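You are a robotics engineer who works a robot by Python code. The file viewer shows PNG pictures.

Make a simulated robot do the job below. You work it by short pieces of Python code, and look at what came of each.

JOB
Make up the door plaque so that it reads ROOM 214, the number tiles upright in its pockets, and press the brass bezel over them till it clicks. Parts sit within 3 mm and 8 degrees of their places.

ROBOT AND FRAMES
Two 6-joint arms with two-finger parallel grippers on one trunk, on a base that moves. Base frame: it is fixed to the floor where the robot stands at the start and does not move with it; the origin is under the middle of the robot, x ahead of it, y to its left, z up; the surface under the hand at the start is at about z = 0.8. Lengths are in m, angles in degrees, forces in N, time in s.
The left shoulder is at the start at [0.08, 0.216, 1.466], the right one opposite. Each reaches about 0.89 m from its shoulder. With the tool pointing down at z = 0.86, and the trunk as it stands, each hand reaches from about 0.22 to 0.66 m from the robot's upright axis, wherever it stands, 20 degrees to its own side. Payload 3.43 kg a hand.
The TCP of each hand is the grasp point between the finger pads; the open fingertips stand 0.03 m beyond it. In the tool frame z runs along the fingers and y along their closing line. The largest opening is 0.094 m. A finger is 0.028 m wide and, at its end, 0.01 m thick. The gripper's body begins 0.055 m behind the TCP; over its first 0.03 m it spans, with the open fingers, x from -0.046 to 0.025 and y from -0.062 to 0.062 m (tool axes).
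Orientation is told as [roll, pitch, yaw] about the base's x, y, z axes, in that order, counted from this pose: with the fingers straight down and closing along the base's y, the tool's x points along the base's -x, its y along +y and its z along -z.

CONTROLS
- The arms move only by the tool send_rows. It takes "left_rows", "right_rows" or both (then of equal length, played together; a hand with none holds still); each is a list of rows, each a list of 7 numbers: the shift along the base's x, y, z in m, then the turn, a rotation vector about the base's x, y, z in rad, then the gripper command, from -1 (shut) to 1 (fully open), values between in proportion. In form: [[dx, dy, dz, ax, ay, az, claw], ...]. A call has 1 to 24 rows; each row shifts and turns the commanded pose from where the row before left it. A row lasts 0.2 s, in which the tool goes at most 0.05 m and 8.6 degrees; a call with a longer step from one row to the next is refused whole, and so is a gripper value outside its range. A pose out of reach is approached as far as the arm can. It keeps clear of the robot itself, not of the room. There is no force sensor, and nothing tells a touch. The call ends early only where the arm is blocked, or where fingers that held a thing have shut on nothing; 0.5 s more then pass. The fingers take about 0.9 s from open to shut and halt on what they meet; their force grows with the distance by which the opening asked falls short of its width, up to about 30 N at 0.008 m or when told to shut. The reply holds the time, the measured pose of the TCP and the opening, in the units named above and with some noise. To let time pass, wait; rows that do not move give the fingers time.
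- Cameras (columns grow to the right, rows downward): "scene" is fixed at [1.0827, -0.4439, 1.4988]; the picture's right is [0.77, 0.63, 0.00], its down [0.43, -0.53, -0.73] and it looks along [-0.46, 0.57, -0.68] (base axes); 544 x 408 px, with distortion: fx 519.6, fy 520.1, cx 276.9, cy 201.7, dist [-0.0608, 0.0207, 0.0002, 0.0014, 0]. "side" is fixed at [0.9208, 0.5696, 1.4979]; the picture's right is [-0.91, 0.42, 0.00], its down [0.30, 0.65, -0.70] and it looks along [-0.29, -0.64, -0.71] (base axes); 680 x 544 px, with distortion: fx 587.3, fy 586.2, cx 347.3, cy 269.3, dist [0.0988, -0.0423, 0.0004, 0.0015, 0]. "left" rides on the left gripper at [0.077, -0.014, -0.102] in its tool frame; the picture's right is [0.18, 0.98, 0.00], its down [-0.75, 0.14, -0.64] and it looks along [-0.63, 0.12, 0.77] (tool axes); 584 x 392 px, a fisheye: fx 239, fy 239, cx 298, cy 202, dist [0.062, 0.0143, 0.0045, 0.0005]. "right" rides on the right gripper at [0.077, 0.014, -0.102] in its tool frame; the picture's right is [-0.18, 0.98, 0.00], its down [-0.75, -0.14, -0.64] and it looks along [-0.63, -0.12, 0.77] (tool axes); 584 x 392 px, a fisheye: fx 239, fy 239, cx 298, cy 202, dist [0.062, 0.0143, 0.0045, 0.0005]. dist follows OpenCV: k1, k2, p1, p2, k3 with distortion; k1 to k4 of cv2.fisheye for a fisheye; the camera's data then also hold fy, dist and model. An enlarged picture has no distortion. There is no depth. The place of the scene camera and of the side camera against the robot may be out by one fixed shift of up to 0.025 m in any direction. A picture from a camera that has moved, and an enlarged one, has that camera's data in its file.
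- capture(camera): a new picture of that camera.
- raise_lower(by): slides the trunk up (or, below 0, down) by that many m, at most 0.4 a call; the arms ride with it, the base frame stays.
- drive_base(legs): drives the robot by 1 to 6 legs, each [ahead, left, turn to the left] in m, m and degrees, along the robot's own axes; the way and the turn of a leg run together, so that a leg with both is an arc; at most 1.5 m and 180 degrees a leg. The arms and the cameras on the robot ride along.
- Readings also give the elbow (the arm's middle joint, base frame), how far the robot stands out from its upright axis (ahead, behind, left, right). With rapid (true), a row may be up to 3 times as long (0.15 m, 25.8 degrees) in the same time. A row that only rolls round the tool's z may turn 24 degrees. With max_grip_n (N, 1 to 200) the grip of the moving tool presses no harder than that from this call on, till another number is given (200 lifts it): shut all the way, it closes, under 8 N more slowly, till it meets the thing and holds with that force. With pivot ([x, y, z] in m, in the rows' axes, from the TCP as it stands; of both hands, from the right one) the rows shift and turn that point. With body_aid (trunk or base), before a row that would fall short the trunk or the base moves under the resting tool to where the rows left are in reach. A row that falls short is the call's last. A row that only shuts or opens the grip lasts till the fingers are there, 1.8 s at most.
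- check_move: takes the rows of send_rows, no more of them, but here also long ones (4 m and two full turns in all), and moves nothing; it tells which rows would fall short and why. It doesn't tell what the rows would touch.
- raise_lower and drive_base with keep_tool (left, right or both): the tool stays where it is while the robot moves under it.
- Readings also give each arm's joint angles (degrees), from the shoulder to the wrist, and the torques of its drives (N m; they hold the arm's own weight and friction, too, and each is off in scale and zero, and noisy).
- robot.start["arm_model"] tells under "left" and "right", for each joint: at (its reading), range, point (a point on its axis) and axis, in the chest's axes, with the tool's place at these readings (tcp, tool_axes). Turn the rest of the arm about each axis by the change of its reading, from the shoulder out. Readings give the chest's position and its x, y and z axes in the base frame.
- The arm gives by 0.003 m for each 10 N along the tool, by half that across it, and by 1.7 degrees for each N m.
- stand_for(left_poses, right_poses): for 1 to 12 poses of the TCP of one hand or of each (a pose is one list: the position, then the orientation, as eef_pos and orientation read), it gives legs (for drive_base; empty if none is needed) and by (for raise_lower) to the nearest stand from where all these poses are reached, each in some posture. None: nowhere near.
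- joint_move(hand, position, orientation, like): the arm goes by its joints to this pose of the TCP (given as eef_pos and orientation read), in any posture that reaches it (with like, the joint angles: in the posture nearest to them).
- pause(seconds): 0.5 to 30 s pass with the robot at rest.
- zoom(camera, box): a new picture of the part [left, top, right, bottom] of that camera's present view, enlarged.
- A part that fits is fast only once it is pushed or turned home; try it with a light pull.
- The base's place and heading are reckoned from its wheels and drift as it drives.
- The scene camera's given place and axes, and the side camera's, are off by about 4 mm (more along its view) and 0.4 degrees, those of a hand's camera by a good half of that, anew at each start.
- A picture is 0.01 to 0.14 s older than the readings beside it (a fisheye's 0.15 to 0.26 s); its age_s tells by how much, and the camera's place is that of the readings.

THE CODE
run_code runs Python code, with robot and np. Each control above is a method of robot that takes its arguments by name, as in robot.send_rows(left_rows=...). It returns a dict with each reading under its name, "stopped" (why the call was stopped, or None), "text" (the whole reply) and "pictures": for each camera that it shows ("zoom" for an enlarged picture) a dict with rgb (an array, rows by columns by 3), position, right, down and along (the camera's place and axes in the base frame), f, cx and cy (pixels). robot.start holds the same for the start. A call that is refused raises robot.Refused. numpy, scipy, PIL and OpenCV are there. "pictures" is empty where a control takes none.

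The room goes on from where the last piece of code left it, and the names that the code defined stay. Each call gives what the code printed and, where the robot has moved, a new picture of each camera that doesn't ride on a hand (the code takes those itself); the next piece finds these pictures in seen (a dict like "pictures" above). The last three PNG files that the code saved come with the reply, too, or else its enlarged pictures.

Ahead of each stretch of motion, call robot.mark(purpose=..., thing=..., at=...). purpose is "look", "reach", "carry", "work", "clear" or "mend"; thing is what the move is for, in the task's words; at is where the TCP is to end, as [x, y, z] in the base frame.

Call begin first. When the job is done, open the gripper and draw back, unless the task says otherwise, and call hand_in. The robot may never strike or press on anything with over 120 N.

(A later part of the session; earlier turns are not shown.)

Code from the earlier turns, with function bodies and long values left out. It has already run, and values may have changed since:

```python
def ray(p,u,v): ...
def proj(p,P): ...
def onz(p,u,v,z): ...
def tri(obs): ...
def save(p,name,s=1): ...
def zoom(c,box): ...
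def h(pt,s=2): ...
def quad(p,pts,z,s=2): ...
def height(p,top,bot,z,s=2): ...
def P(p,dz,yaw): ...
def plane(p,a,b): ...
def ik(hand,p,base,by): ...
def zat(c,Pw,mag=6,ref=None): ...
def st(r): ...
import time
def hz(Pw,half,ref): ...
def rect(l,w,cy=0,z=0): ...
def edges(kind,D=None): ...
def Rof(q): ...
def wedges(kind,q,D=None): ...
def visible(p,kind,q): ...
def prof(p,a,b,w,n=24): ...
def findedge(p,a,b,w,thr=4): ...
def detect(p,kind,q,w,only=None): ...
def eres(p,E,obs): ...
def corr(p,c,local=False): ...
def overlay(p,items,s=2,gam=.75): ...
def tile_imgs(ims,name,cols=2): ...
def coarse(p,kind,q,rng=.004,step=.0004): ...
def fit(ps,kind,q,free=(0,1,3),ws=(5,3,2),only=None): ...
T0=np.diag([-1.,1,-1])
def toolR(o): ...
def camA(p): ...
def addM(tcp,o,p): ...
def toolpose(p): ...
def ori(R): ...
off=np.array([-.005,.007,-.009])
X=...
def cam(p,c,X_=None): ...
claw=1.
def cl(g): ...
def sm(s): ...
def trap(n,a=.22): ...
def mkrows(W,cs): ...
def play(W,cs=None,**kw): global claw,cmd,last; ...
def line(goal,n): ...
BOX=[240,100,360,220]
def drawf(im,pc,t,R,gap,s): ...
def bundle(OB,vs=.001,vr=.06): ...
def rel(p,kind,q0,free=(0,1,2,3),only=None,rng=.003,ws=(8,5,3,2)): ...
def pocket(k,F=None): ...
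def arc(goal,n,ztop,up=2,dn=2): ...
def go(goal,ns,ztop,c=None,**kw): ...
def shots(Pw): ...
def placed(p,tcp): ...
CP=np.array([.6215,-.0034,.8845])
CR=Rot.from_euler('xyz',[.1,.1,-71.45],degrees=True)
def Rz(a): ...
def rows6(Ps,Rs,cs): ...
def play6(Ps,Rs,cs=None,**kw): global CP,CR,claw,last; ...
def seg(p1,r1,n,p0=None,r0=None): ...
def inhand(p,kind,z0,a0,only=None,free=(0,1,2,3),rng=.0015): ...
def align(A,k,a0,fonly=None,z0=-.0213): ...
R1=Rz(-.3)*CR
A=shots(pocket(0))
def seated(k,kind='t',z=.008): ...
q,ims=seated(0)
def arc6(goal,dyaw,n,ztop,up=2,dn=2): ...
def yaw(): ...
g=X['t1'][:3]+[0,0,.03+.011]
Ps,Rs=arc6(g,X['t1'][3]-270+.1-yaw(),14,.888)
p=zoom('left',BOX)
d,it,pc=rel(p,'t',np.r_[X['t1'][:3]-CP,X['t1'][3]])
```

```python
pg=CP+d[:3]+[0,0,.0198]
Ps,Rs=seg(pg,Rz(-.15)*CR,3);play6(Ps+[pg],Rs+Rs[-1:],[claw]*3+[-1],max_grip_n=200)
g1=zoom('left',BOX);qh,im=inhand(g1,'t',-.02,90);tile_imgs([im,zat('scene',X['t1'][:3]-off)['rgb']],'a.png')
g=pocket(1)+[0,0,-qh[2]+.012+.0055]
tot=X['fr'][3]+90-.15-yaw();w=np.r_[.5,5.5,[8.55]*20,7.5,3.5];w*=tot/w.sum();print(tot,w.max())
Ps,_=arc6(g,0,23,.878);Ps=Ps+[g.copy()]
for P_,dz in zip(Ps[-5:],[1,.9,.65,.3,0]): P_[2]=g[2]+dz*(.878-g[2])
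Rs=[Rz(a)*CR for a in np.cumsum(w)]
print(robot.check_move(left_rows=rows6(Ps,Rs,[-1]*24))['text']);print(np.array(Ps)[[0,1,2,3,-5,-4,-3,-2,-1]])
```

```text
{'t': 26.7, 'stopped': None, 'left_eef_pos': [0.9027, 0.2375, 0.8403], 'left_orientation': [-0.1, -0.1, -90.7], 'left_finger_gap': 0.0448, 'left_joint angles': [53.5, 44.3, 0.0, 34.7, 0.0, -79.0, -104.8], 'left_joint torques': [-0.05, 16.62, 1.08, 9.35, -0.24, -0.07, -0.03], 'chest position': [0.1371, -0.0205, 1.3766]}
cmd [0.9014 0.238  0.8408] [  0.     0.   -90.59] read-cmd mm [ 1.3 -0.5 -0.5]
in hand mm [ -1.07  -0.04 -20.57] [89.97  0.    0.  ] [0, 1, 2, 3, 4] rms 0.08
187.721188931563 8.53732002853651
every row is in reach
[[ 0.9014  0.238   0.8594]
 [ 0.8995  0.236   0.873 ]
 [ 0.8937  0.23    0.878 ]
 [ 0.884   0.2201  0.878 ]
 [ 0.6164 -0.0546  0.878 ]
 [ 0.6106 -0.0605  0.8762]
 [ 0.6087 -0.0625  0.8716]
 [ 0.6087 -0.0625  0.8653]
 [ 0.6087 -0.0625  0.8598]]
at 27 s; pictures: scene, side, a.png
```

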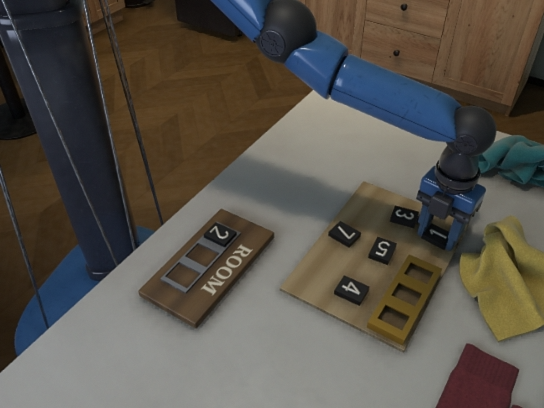

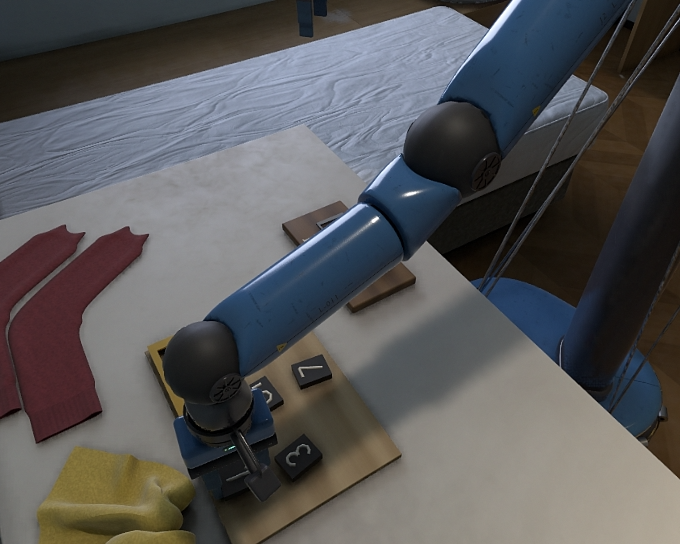

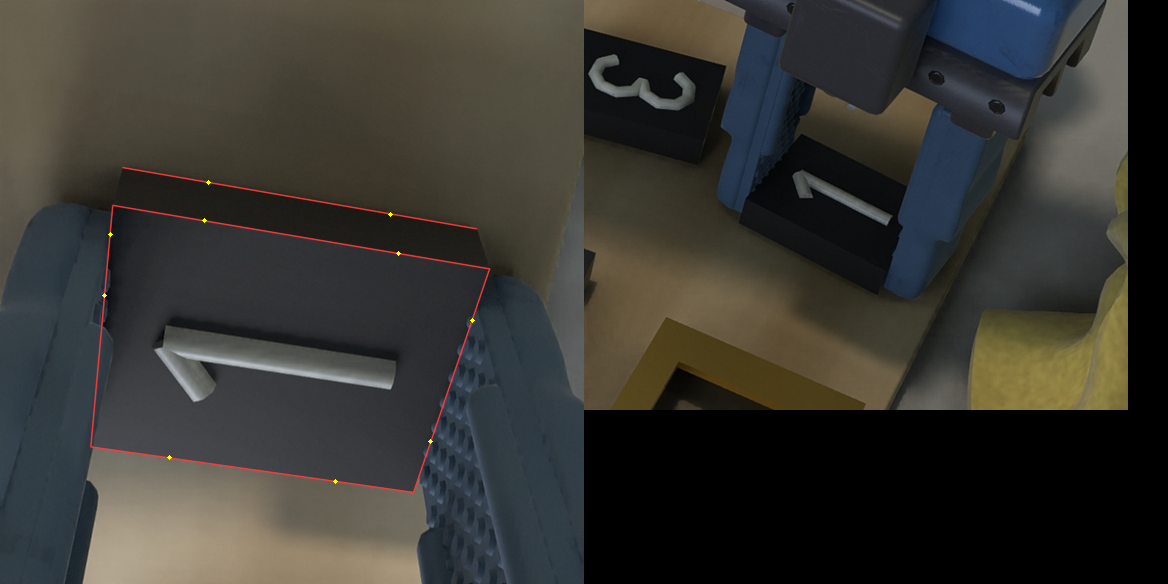

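```python
sh=-Rs[-1].apply(np.r_[qh[:2],0]);Ps=[P_+sh*(i/23) for i,P_ in enumerate(Ps)]
robot.mark(purpose='carry',thing='number tile 1',at=(Ps[-1]-[0,0,.0075]).tolist())
play6(Ps,Rs);time.sleep(.4)
A=shots(pocket(1));qh,im=inhand(A['h'],'t',-.0206,90)
dl,dy,tcp=align(A,1,7.3,[1,2,3,6,14,16,17,18,19],z0=-.0206);save(A['w'],'c.png',1.5)
```

```text
{'t': 31.8, 'stopped': None, 'left_eef_pos': [0.6091, -0.0611, 0.858], 'left_orientation': [0.3, 0.0, 96.9], 'left_finger_gap': 0.0448, 'left_joint angles': [9.7, -5.9, 0.0, 111.7, 0.1, -106.1, 126.7], 'left_joint torques': [0.12, 5.89, 1.0, 10.7, -0.22, 0.11, -0.04], 'chest position': [0.137, -0.0205, 1.3766]}
cmd [ 0.6085 -0.0615  0.8598] [ 0.    0.   97.13] read-cmd mm [ 0.6  0.4 -1.8]
in hand mm [ -1.    -0.03 -20.57] [89.98  0.    0.  ] [0, 1, 2, 3, 4] rms 0.06
f rel mm [ -0.24  -2.45 -38.57] ang [8.63] edges [1, 3, 16, 17, 19] rms 0.06 tool [ 0.6051 -0.0614  0.8575] [ 0.29 -0.12 97.07]
frame in hand views [ 0.6087 -0.0625  0.8217  8.6335] 0.0838777411619786
frame moved [ 0.0336  0.0874  0.     -0.0003] 0.2690653338527823
fixed cams: pocket-tile [  0.9184   0.8902 -14.3223] 0.05931822894552319 0.072122008576826
all: pocket-tile [  0.9689   0.9094 -14.2677] 0.5973445824015169 0.4257393413334944
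tcp [ 0.6089 -0.0601  0.8603] tcp-cmd [0.4278 1.3617 0.5047] tile-tcp [ -1.2202  -3.3294 -24.3042] pocket-tcp [ -0.2513  -2.42   -38.5719]
at 32 s; pictures: scene, side, a.png, b.png, c.png
```

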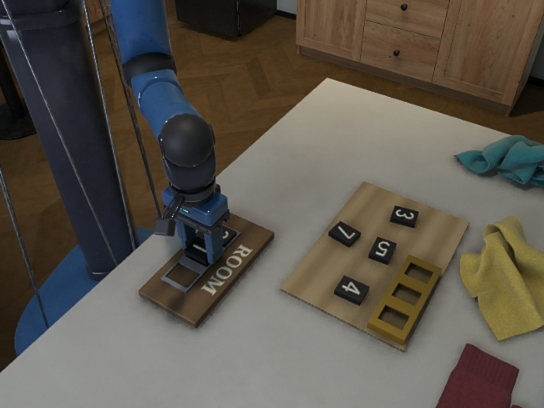

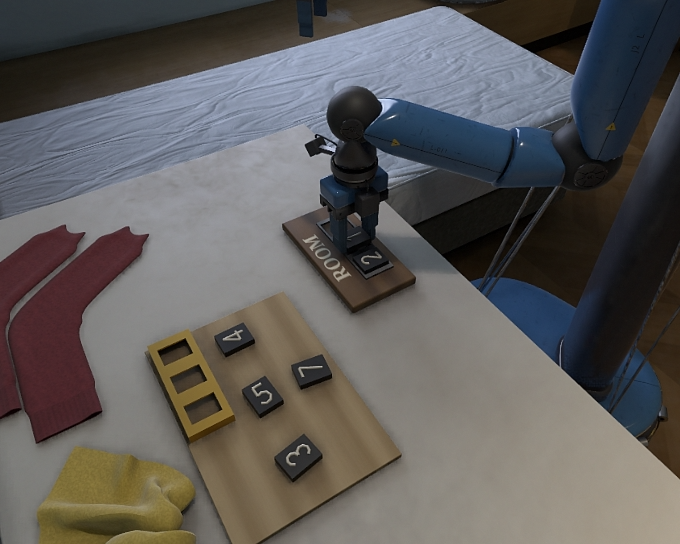

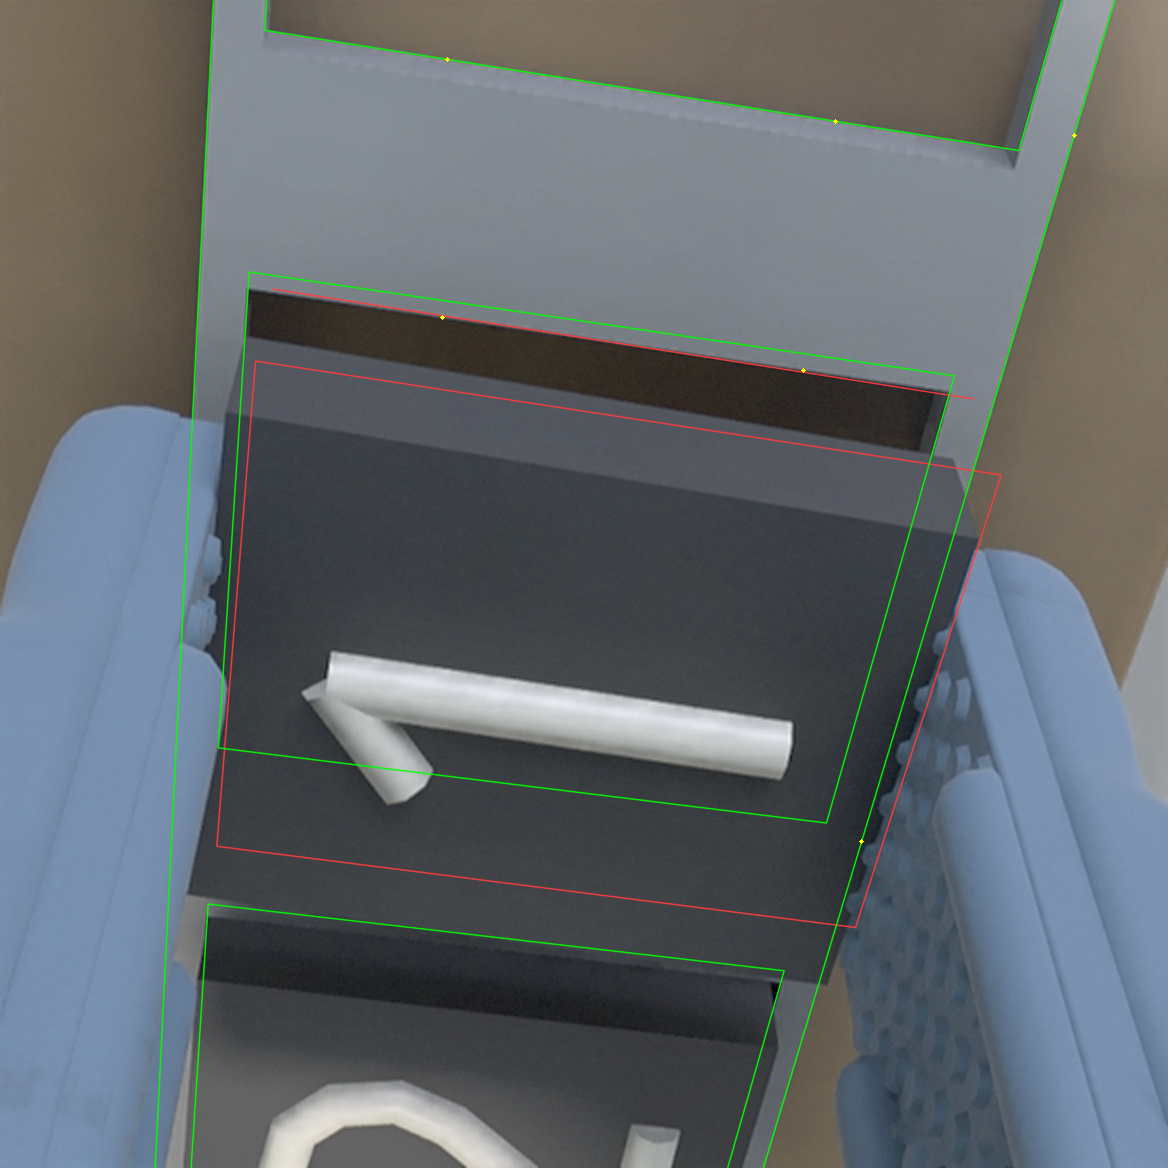

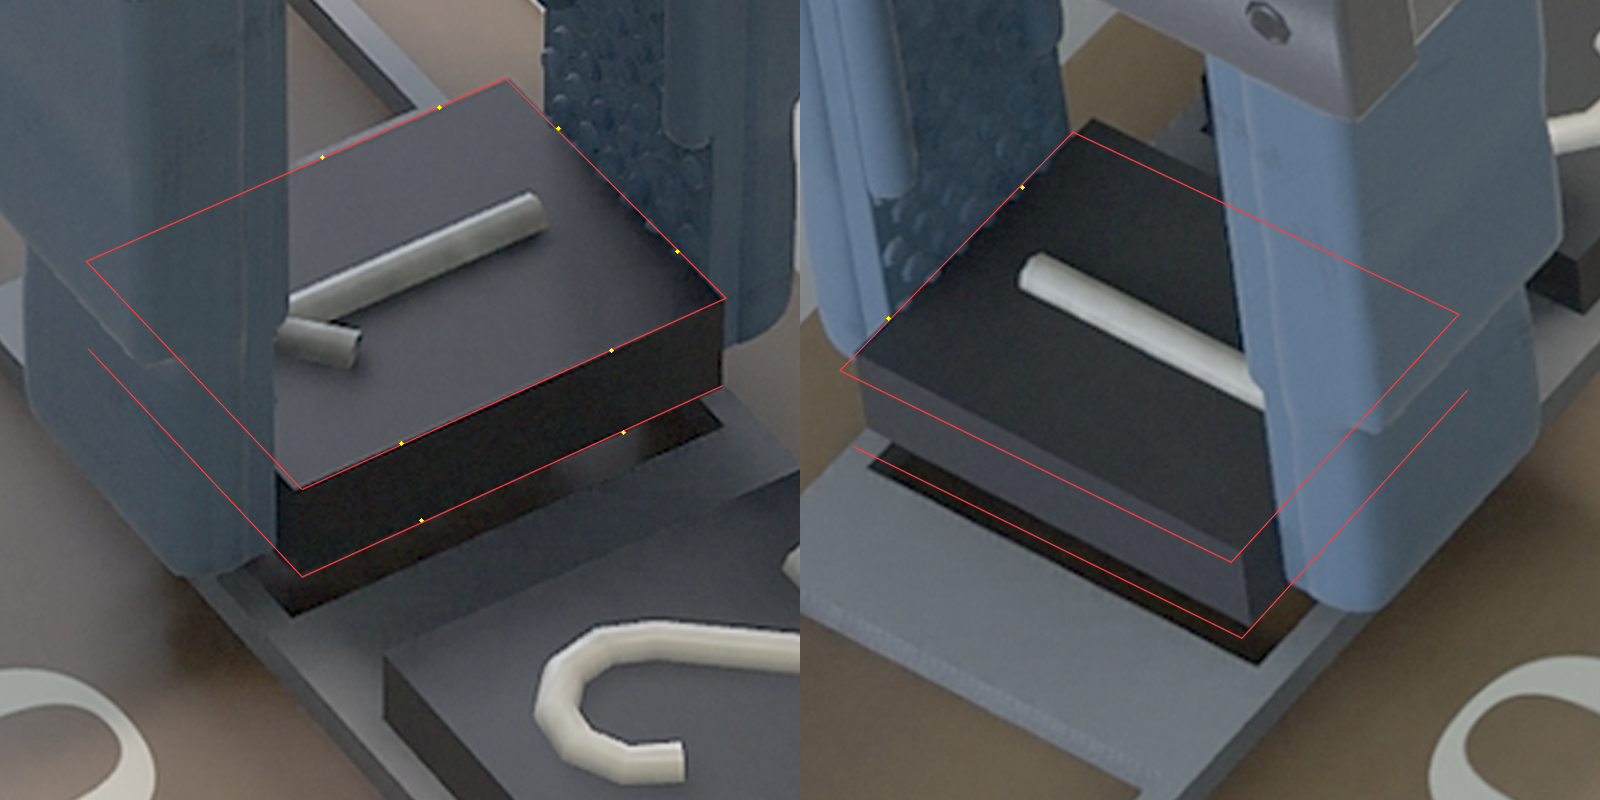

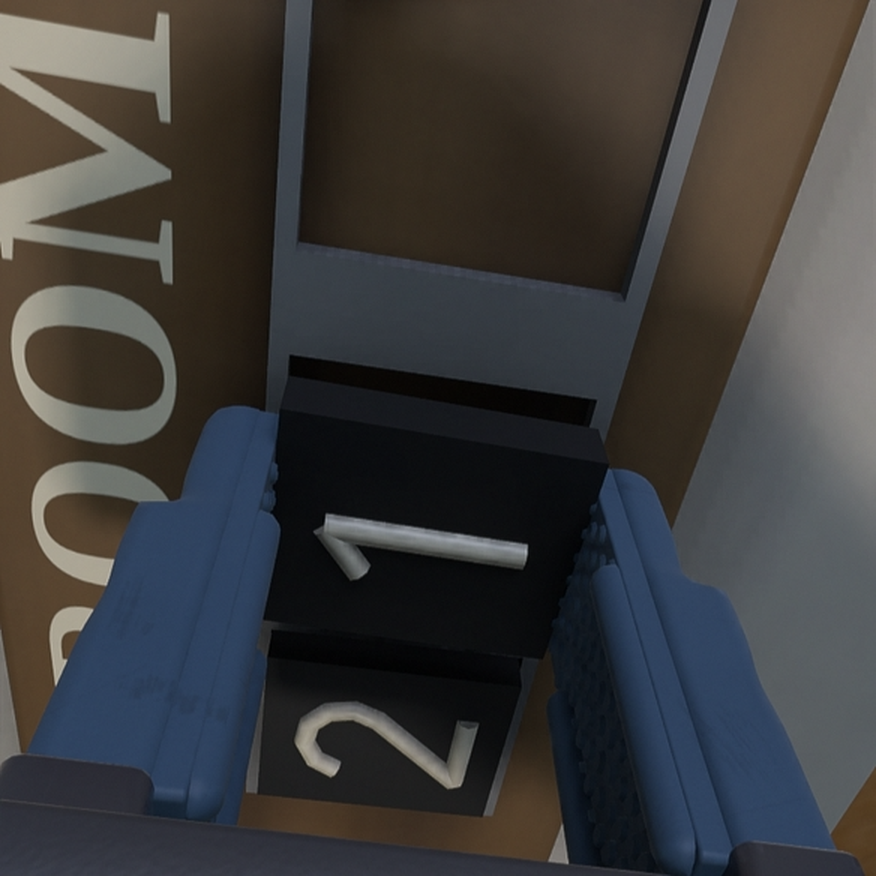

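```python
import itertools
def mfit(ps,kind,q0,free=(0,1,2,3),only=None,ws=(7,4,2),sp=.001):
    best=None
    for dd in [(0,0,0)]+list(itertools.product((-1,1),repeat=3)):
        q=np.array(q0,float);q[:3]+=np.array(dd)*sp
        q,obs,e=fit(ps,kind,q,free=free,ws=ws,only=only);E=wedges(kind,q)
        sc=sum(o[2]/(1+np.mean(eres(p,E,[o])**2)*2) for p,ob in zip(ps,obs) for o in ob)
        if best is None or sc>best[0]: best=(sc,q,obs,e)
    return best[1:]
def crop3(p,items):
    Hh,Ww=p['rgb'].shape[:2];return overlay(p,items,3,.55)[int(Hh*1.5)-450:int(Hh*1.5)+350,int(Ww*1.5)-400:int(Ww*1.5)+400]
def align(A,k,qh,fonly):
    hs=[placed(A[n],CP) for n in 'hw']
    F,oF,e=mfit(hs,'f',X['fr']+[0,0,.0007,0],only=[fonly]*2,ws=(12,6,3,2));print('frame in hand views',F,'%.2f'%e,[[o[0] for o in a] for a in oF])
    R=toolpose(A['h'])[1]@T0;T=np.r_[CP+R@qh[:3],(ori(R@T0)[2]+qh[3]+90)%180-90]
    d1=pocket(k,F)-T[:3];print('hand cam: pocket-tile',d1*1000,F[3]-T[3],'pocket-tcp',(pocket(k,F)-CP)*1000)
    ps=[cam(A['sd'],'side'),cam(A['sc'],'scene')]
    F2,oF2,e=fit(ps,'f',X['fr'],ws=(2,2));print('frame moved',(F2-X['fr'])*[1e3,1e3,1e3,1],e)
    q1,o1,e=mfit(ps,'t',np.r_[pocket(k)-d1,X['fr'][3]]);d2=pocket(k)-q1[:3];print('fixed cams: pocket-tile',d2*1000,X['fr'][3]-q1[3],e)
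    save(overlay(hs[0],[('t',T),('f',F,oF[0])],gam=.55),'a.png');tile_imgs([crop3(p,[('t',q1,o)]) for p,o in zip(ps,o1)],'b.png')
    return (d1+d2)/2,(F[3]-T[3]+X['fr'][3]-q1[3])/2,(pocket(k,F)-CP)[2]
dl,dy,dz=align(A,1,qh,[1,3,14,17,19])
```

```text
frame in hand views [ 0.6081 -0.0628  0.8212  8.63  ] 0.08 [[1, 3, 14], [1, 3, 14, 17, 19]]
hand cam: pocket-tile [ -0.4662  -0.3347 -17.9954] 1.573678399623045 pocket-tcp [ -0.4197  -1.2955 -38.5711]
frame moved [ 0.0336  0.0874  0.     -0.0003] 0.2690653338527823
fixed cams: pocket-tile [  0.2376  -0.3341 -15.5892] 0.26445217533646925 0.13034885150547765
at 32 s; pictures: a.png, b.png
```

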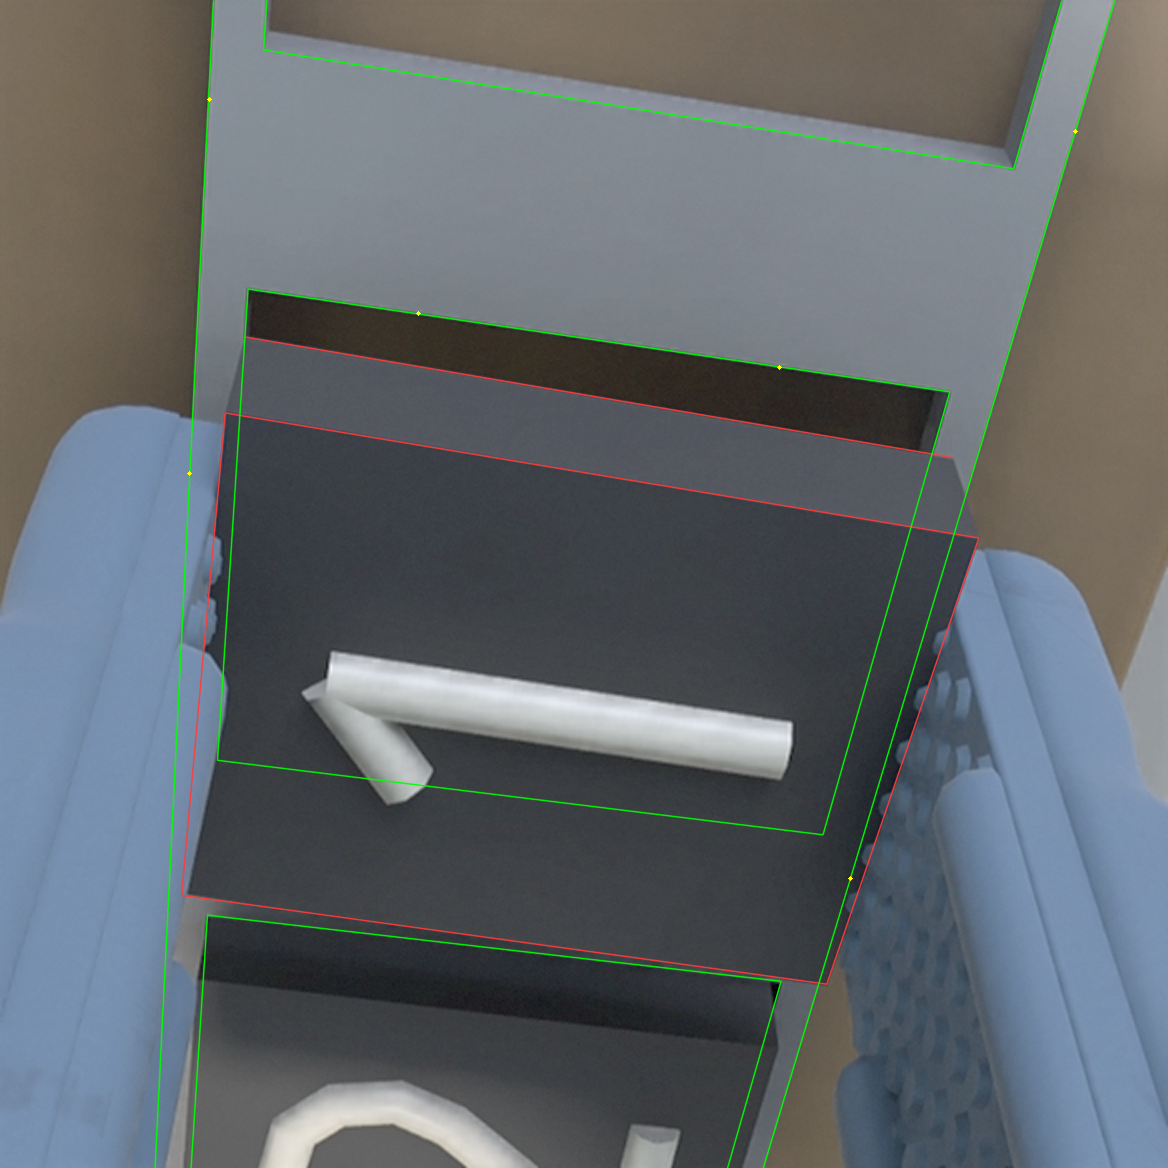

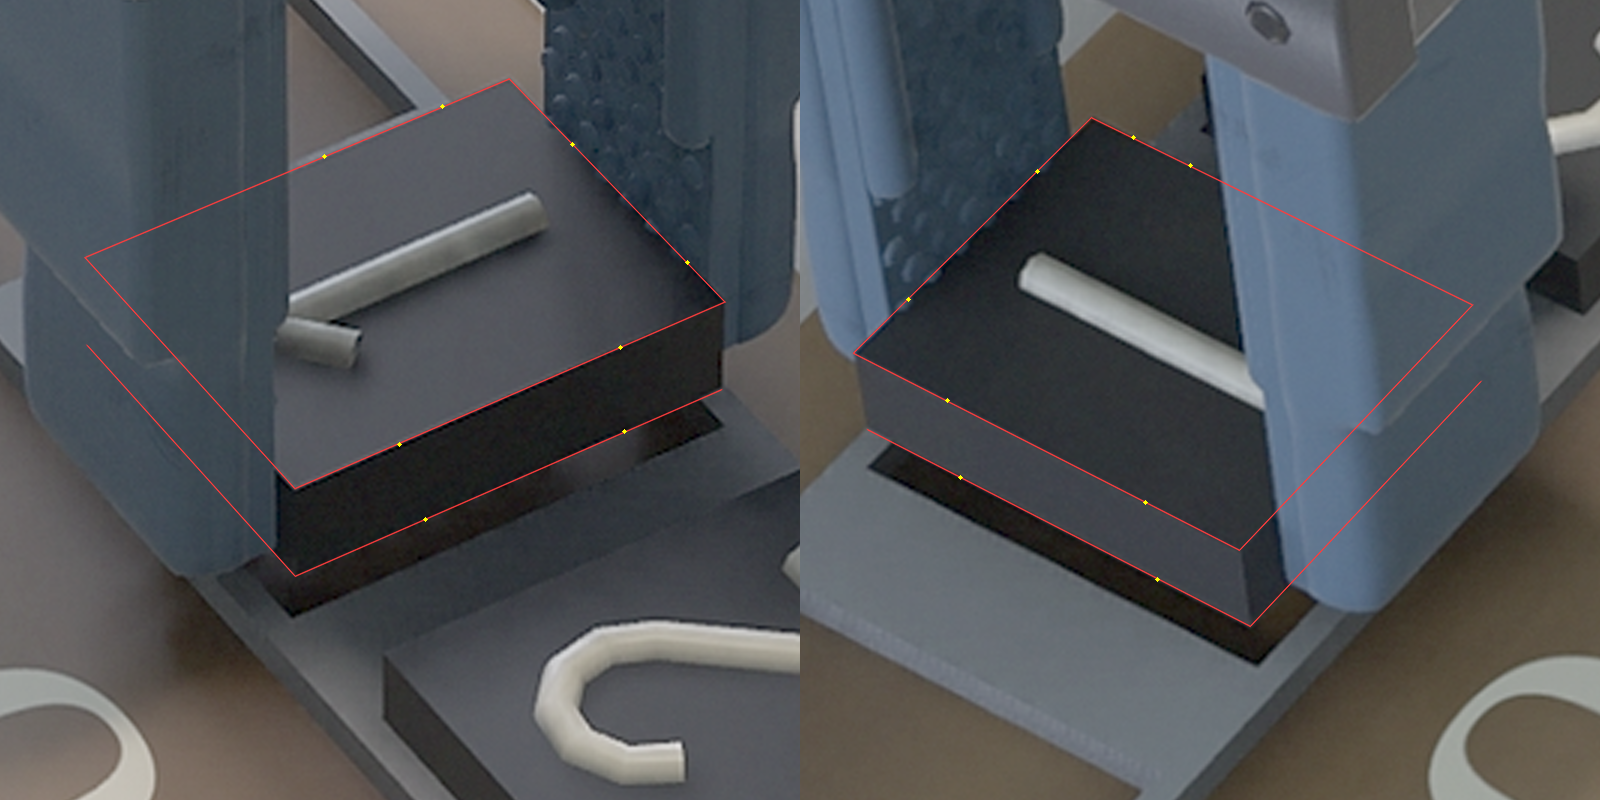

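```python
A=shots(pocket(1));print({k:A[k]['age_s'] for k in['h','w','sd','sc']})
dl,dy,dz=align(A,1,qh,[1,3,14,17,19])
import os
for f in('a.png','b.png'): os.remove(f)
tile_imgs([A['h']['rgb']],'a.png',1)
```

```text
{'h': 0.166, 'w': 0.166, 'sd': 0.032, 'sc': 0.03}
frame in hand views [ 0.6081 -0.0628  0.8212  8.626 ] 0.07 [[1, 3, 14], [1, 3, 14, 17, 19]]
hand cam: pocket-tile [ -0.4631  -0.3324 -17.9978] 1.5696195435098605 pocket-tcp [ -0.4166  -1.2932 -38.5736]
frame moved [ 0.0351  0.0884  0.     -0.0013] 0.27209788257681194
fixed cams: pocket-tile [  0.234   -0.3322 -15.5891] 0.25837017636354265 0.1321356585632303
at 32 s; pictures: a.png
```

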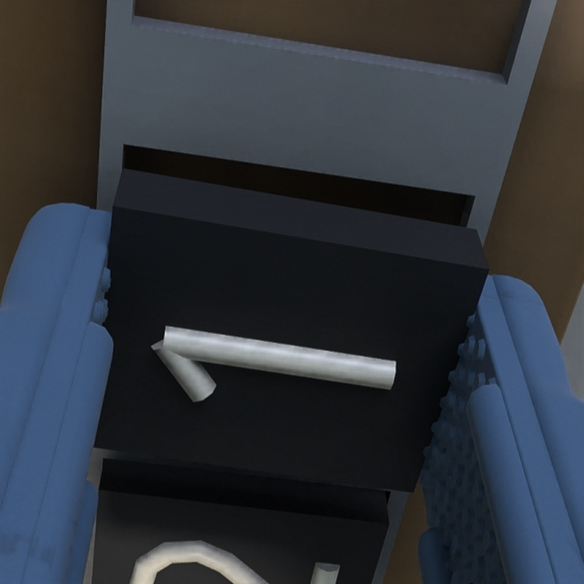

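```python
g=CP+[0,-.00018,-.0070];R1=Rz(.18)*CR;play6([g+[0,0,.004],g+[0,0,.0012],g],[R1]*3)
A=shots(pocket(1));dl,dy,dz=align(A,1,qh,[1,3,14,17,19])
```

```text
{'t': 32.8, 'stopped': None, 'left_eef_pos': [0.608, -0.0612, 0.8524], 'left_orientation': [0.1, -0.1, 97.2], 'left_finger_gap': 0.0448, 'left_joint angles': [9.7, -6.1, 0.0, 110.9, 0.1, -104.9, 127.1], 'left_joint torques': [0.35, 5.87, 0.88, 7.89, -0.05, -0.28, -0.04], 'chest position': [0.1368, -0.0208, 1.3767]}
cmd [ 0.6085 -0.0616  0.8528] [ 0.    0.   97.31] read-cmd mm [-0.5  0.4 -0.4]
frame in hand views [ 0.6083 -0.0626  0.8221  7.1847] 0.10 [[1, 3, 14, 17], [1, 3, 14, 17, 19]]
hand cam: pocket-tile [ -0.3214   0.0402 -10.1356] -0.116618504059943 pocket-tcp [ -0.215   -0.9349 -30.7105]
frame moved [ 0.0404  0.0668  0.     -0.0009] 0.1854692760427634
fixed cams: pocket-tile [ -0.0654  -0.1854 -10.0455] -0.05254730633838456 0.3379246579237762
at 33 s; pictures: scene, side, a.png, b.png
```

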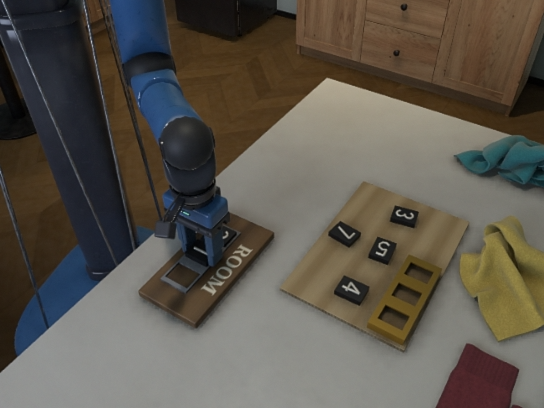

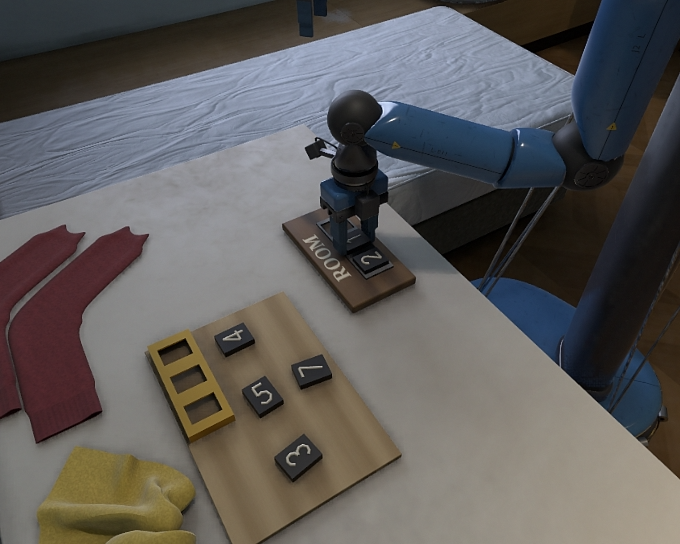

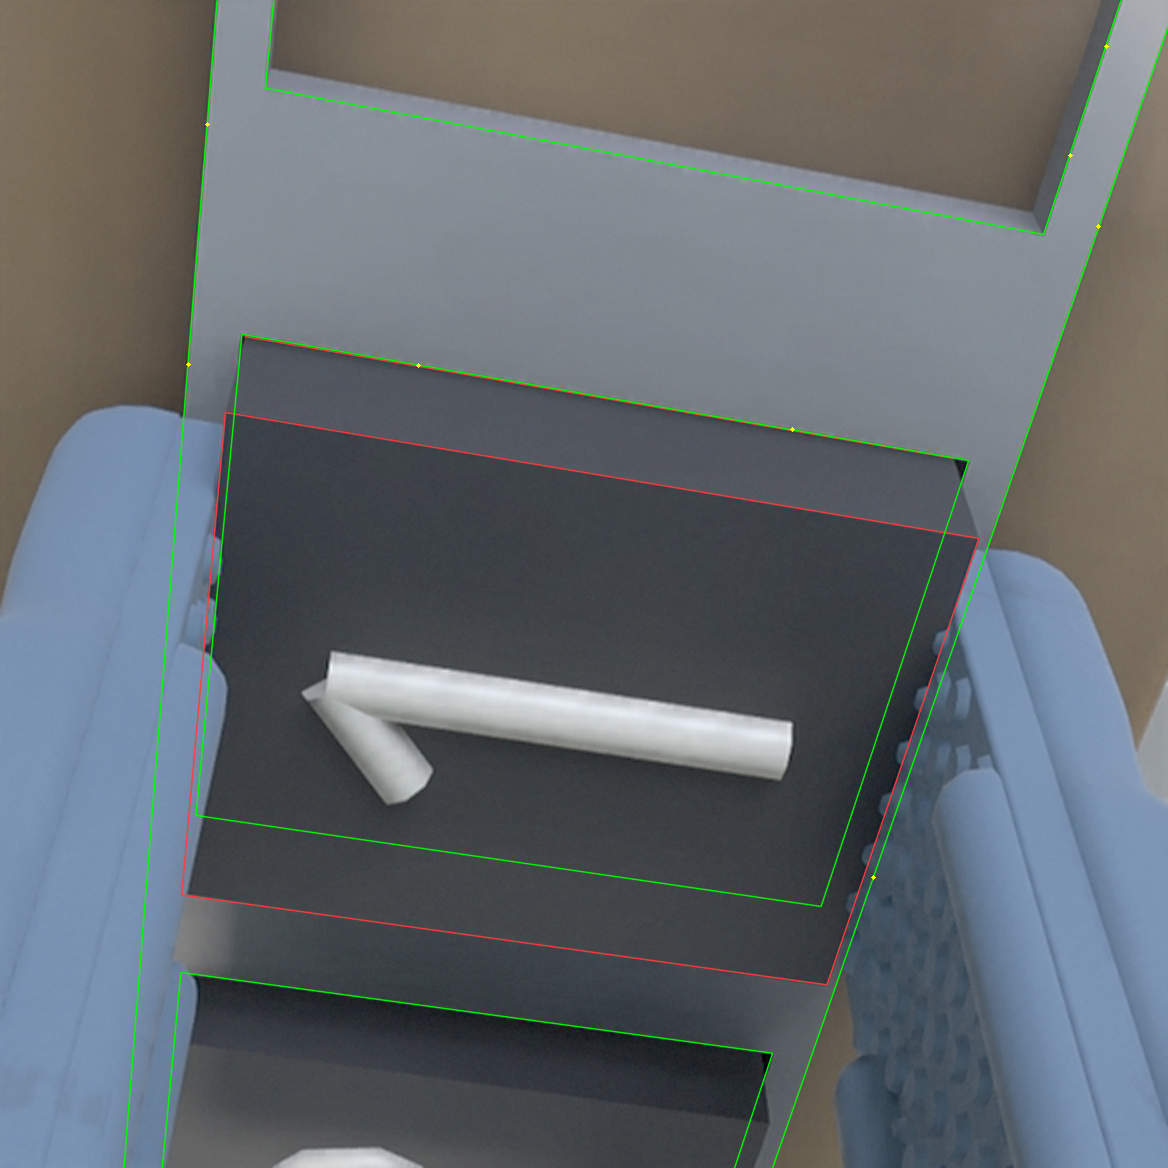

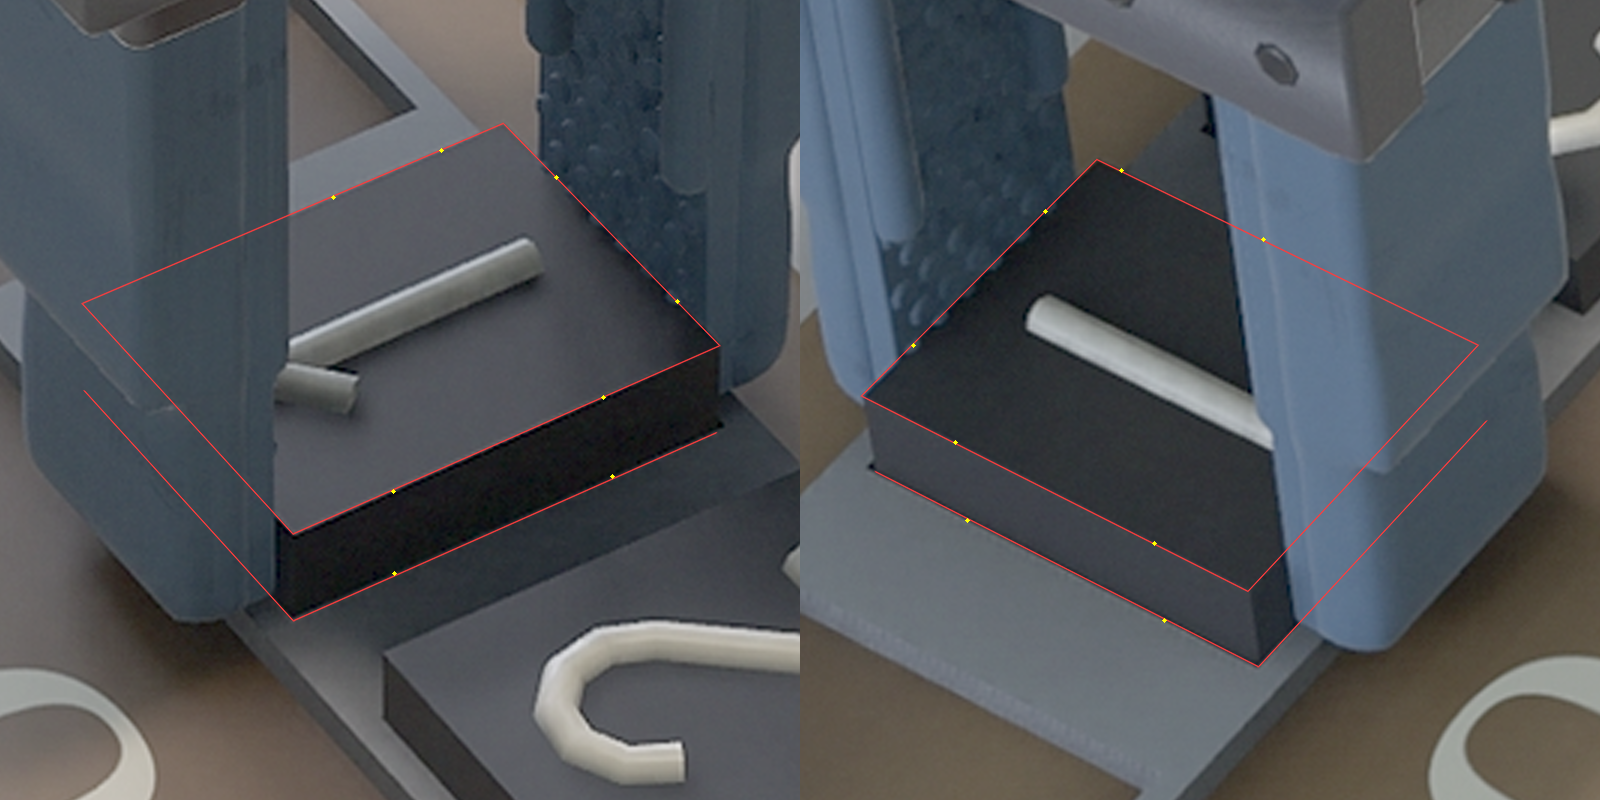

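```python
robot.mark(purpose='clear',thing='number tile 1',at=(CP+[0,0,.02]).tolist())
play6([CP],[CR],cl(.056))
q,ims=seated(1)
assert abs(q[2]-pocket(1)[2]-.008)<.0007
g=X['t4'][:3]+[.0006,0,.03+.011]
Ps,Rs=arc6(g,X['t4'][3]+90+.05-yaw(),11,.885)
robot.mark(purpose='reach',thing='number tile 4',at=(X['t4'][:3]+[0,0,.0205]).tolist())
play6(Ps,Rs)
p=zoom('left',BOX);d,it,pc=rel(p,'t',np.r_[X['t4'][:3]-CP,X['t4'][3]])
q,ims=seated(1);seated(0)
tile_imgs(ims+[overlay(pc,[it],1),zat('side',X['t4'][:3]-off)['rgb']],'a.png')
```

```text
{'t': 33.6, 'stopped': None, 'left_eef_pos': [0.6091, -0.0611, 0.852], 'left_orientation': [0.1, 0.0, 97.4], 'left_finger_gap': 0.0559, 'left_joint angles': [9.7, -6.1, 0.0, 110.9, 0.0, -104.8, 127.2], 'left_joint torques': [0.63, 5.66, 0.61, 9.37, -0.12, 0.06, -0.06], 'chest position': [0.1372, -0.0206, 1.3766]}
cmd [ 0.6085 -0.0616  0.8528] [ 0.    0.   97.31] read-cmd mm [ 0.6  0.5 -0.8]
tile-pocket mm [-0.55  0.18  7.93] [ 7.35 -0.05  0.05] rms 0.14
{'t': 36.2, 'stopped': None, 'left_eef_pos': [0.8502, 0.0413, 0.8584], 'left_orientation': [0.0, -0.2, 97.7], 'left_finger_gap': 0.0559, 'left_joint angles': [33.4, 26.9, 0.0, 68.7, -0.2, -95.6, 103.8], 'left_joint torques': [-0.13, 14.12, 0.99, 10.36, -0.22, 0.13, 0.02], 'chest position': [0.1368, -0.0206, 1.3767]}
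cmd [0.8469 0.0401 0.8607] [ 0.    0.   97.92] read-cmd mm [ 3.3  1.2 -2.3]
t rel mm [ -2.27  -1.59 -40.44] ang [7.95] edges [0, 1, 2, 3, 6] rms 0.09 tool [0.8471 0.0422 0.8588] [-0.09 -0.3  97.87]
tile-pocket mm [-0.55  0.16  7.92] [ 7.29 -0.04  0.08] rms 0.13
tile-pocket mm [ 0.56 -0.29  7.84] [ 6.9  -0.05  0.06] rms 0.13
at 36 s; pictures: scene, side, a.png
```

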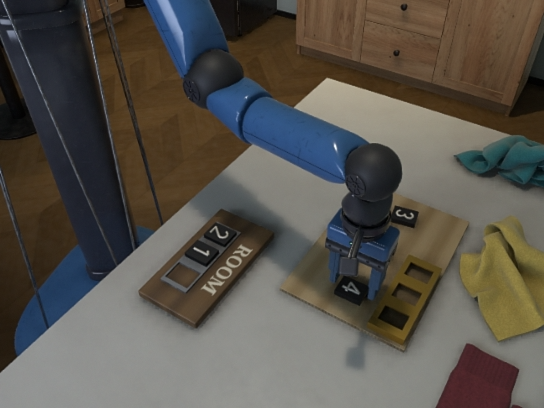

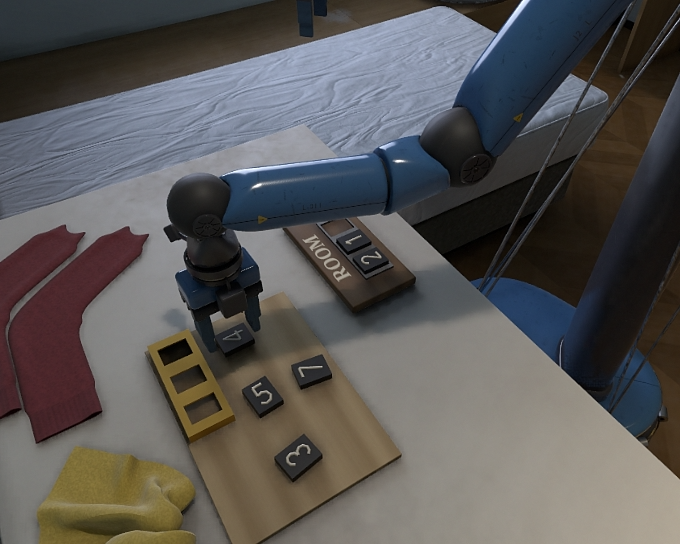

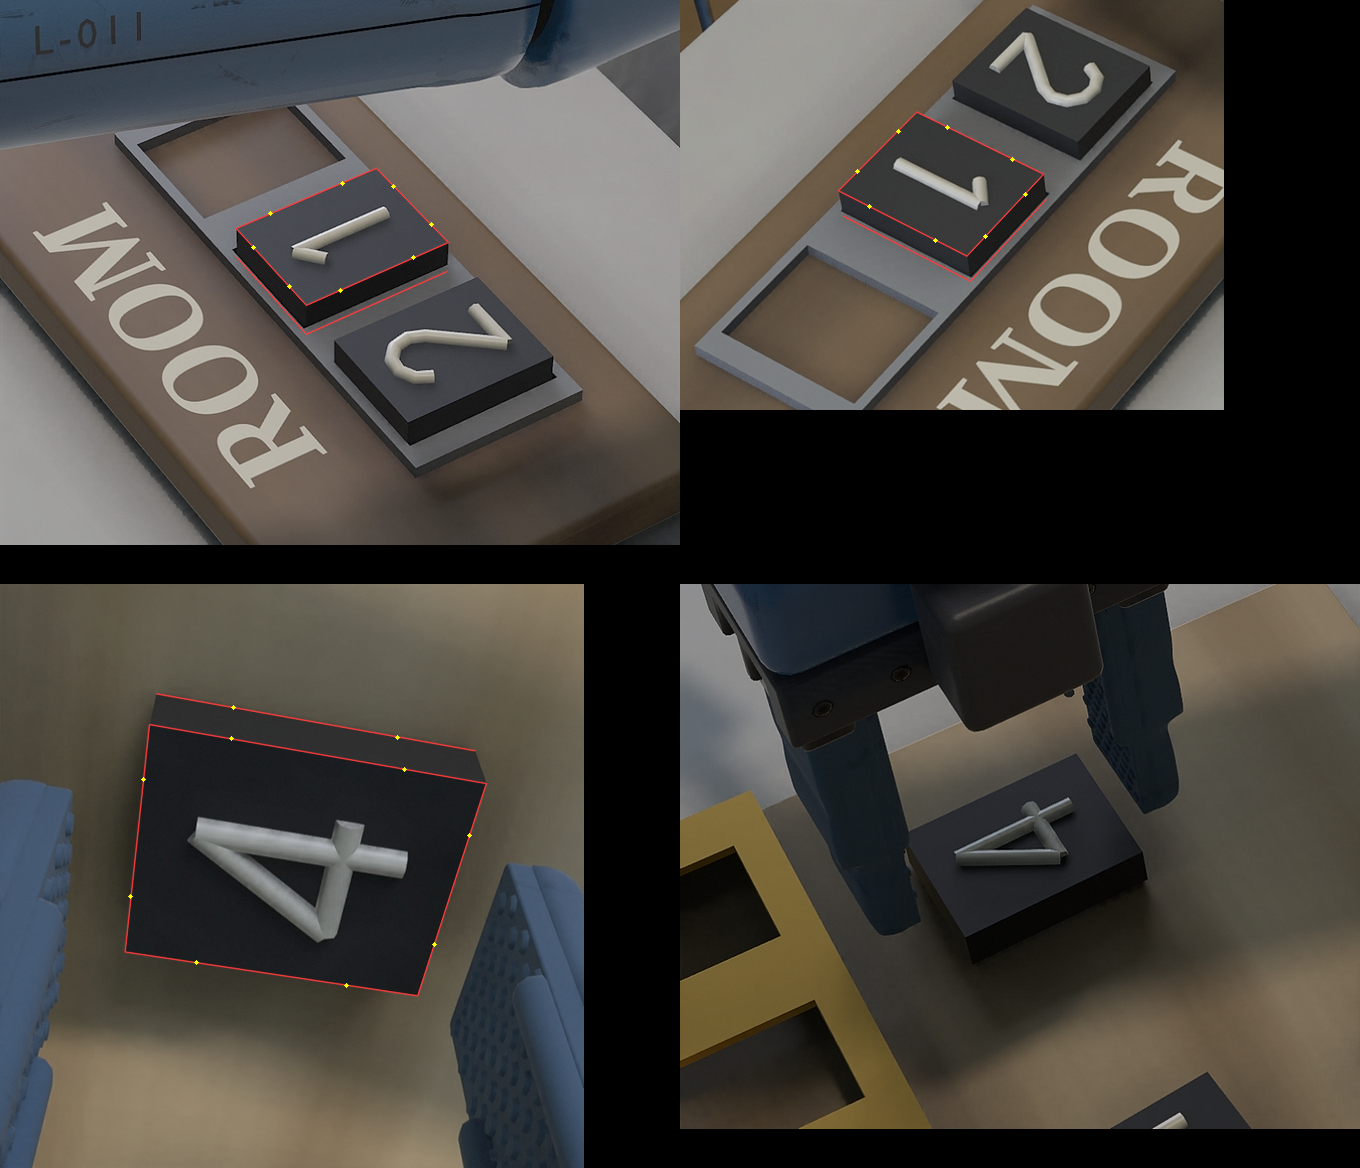

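```python
pg=np.array([.8460,.0399,.8197+.0207])
Ps,Rs=seg(pg,CR,4);play6(Ps+[pg],Rs+Rs[-1:],[claw]*4+[-1])
qh,im=inhand(zoom('left',BOX),'t',-.02,90)
assert .043<last['left_finger_gap']<.046 and -.0213<qh[2]<-.018
R1=Rz(X['fr'][3]+90);g=pocket(2)+[0,0,-qh[2]+.012+.006]-R1.apply(np.r_[qh[0],0,0])
Ps,Rs=arc6(g+[0,0,.003],X['fr'][3]+90-yaw(),13,.878);Ps.append(g);Rs.append(Rs[-1])
robot.mark(purpose='carry',thing='number tile 4',at=(g-[0,0,.008]).tolist())
play6(Ps,Rs)
A=shots(pocket(2));qh,im=inhand(A['h'],'t',qh[2],90)
dl,dy,dz=align(A,2,qh,[1,2,3,18])
```

```text
{'t': 38.7, 'stopped': None, 'left_eef_pos': [0.8474, 0.0404, 0.8383], 'left_orientation': [0.0, -0.2, 97.7], 'left_finger_gap': 0.0449, 'left_joint angles': [33.2, 26.6, 0.0, 65.7, -0.2, -92.3, 104.1], 'left_joint torques': [0.36, 13.79, 1.06, 9.8, -0.19, 0.07, -0.02], 'chest position': [0.1372, -0.0206, 1.3766]}
cmd [0.846  0.0399 0.8404] [ 0.    0.   97.92] read-cmd mm [ 1.4  0.5 -2.1]
in hand mm [  0.25   0.27 -19.98] [89.96  0.    0.  ] [0, 1, 2, 3, 4] rms 0.42
{'t': 41.9, 'stopped': None, 'left_eef_pos': [0.6159, -0.1147, 0.8586], 'left_orientation': [0.2, -0.2, 97.5], 'left_finger_gap': 0.0449, 'left_joint angles': [2.6, -0.3, 0.0, 106.0, 0.1, -105.8, 134.2], 'left_joint torques': [0.56, 7.89, 1.13, 9.6, -0.16, 0.12, -0.03], 'chest position': [0.1371, -0.0206, 1.3766]}
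cmd [ 0.6153 -0.1143  0.8597] [ 0.    0.   97.28] read-cmd mm [ 0.6 -0.4 -1.1]
in hand mm [  0.35   0.32 -20.24] [89.96  0.    0.  ] [0, 1, 2, 3, 4] rms 0.43
frame in hand views [ 0.6063 -0.0615  0.8211  7.2433] 0.14 [[1, 2, 18], [1, 2, 3, 18]]
hand cam: pocket-tile [ -2.0133   1.0229 -18.3648] -0.12089606521077823 pocket-tcp [ -2.4412   1.3239 -38.6075]
frame moved [0.0496 0.0882 0.     0.033 ] 0.19908680224326072
fixed cams: pocket-tile [ -0.5621   1.2094 -17.4506] -0.17855809501017372 0.1548774640972041
at 42 s; pictures: scene, side, a.png, b.png
```

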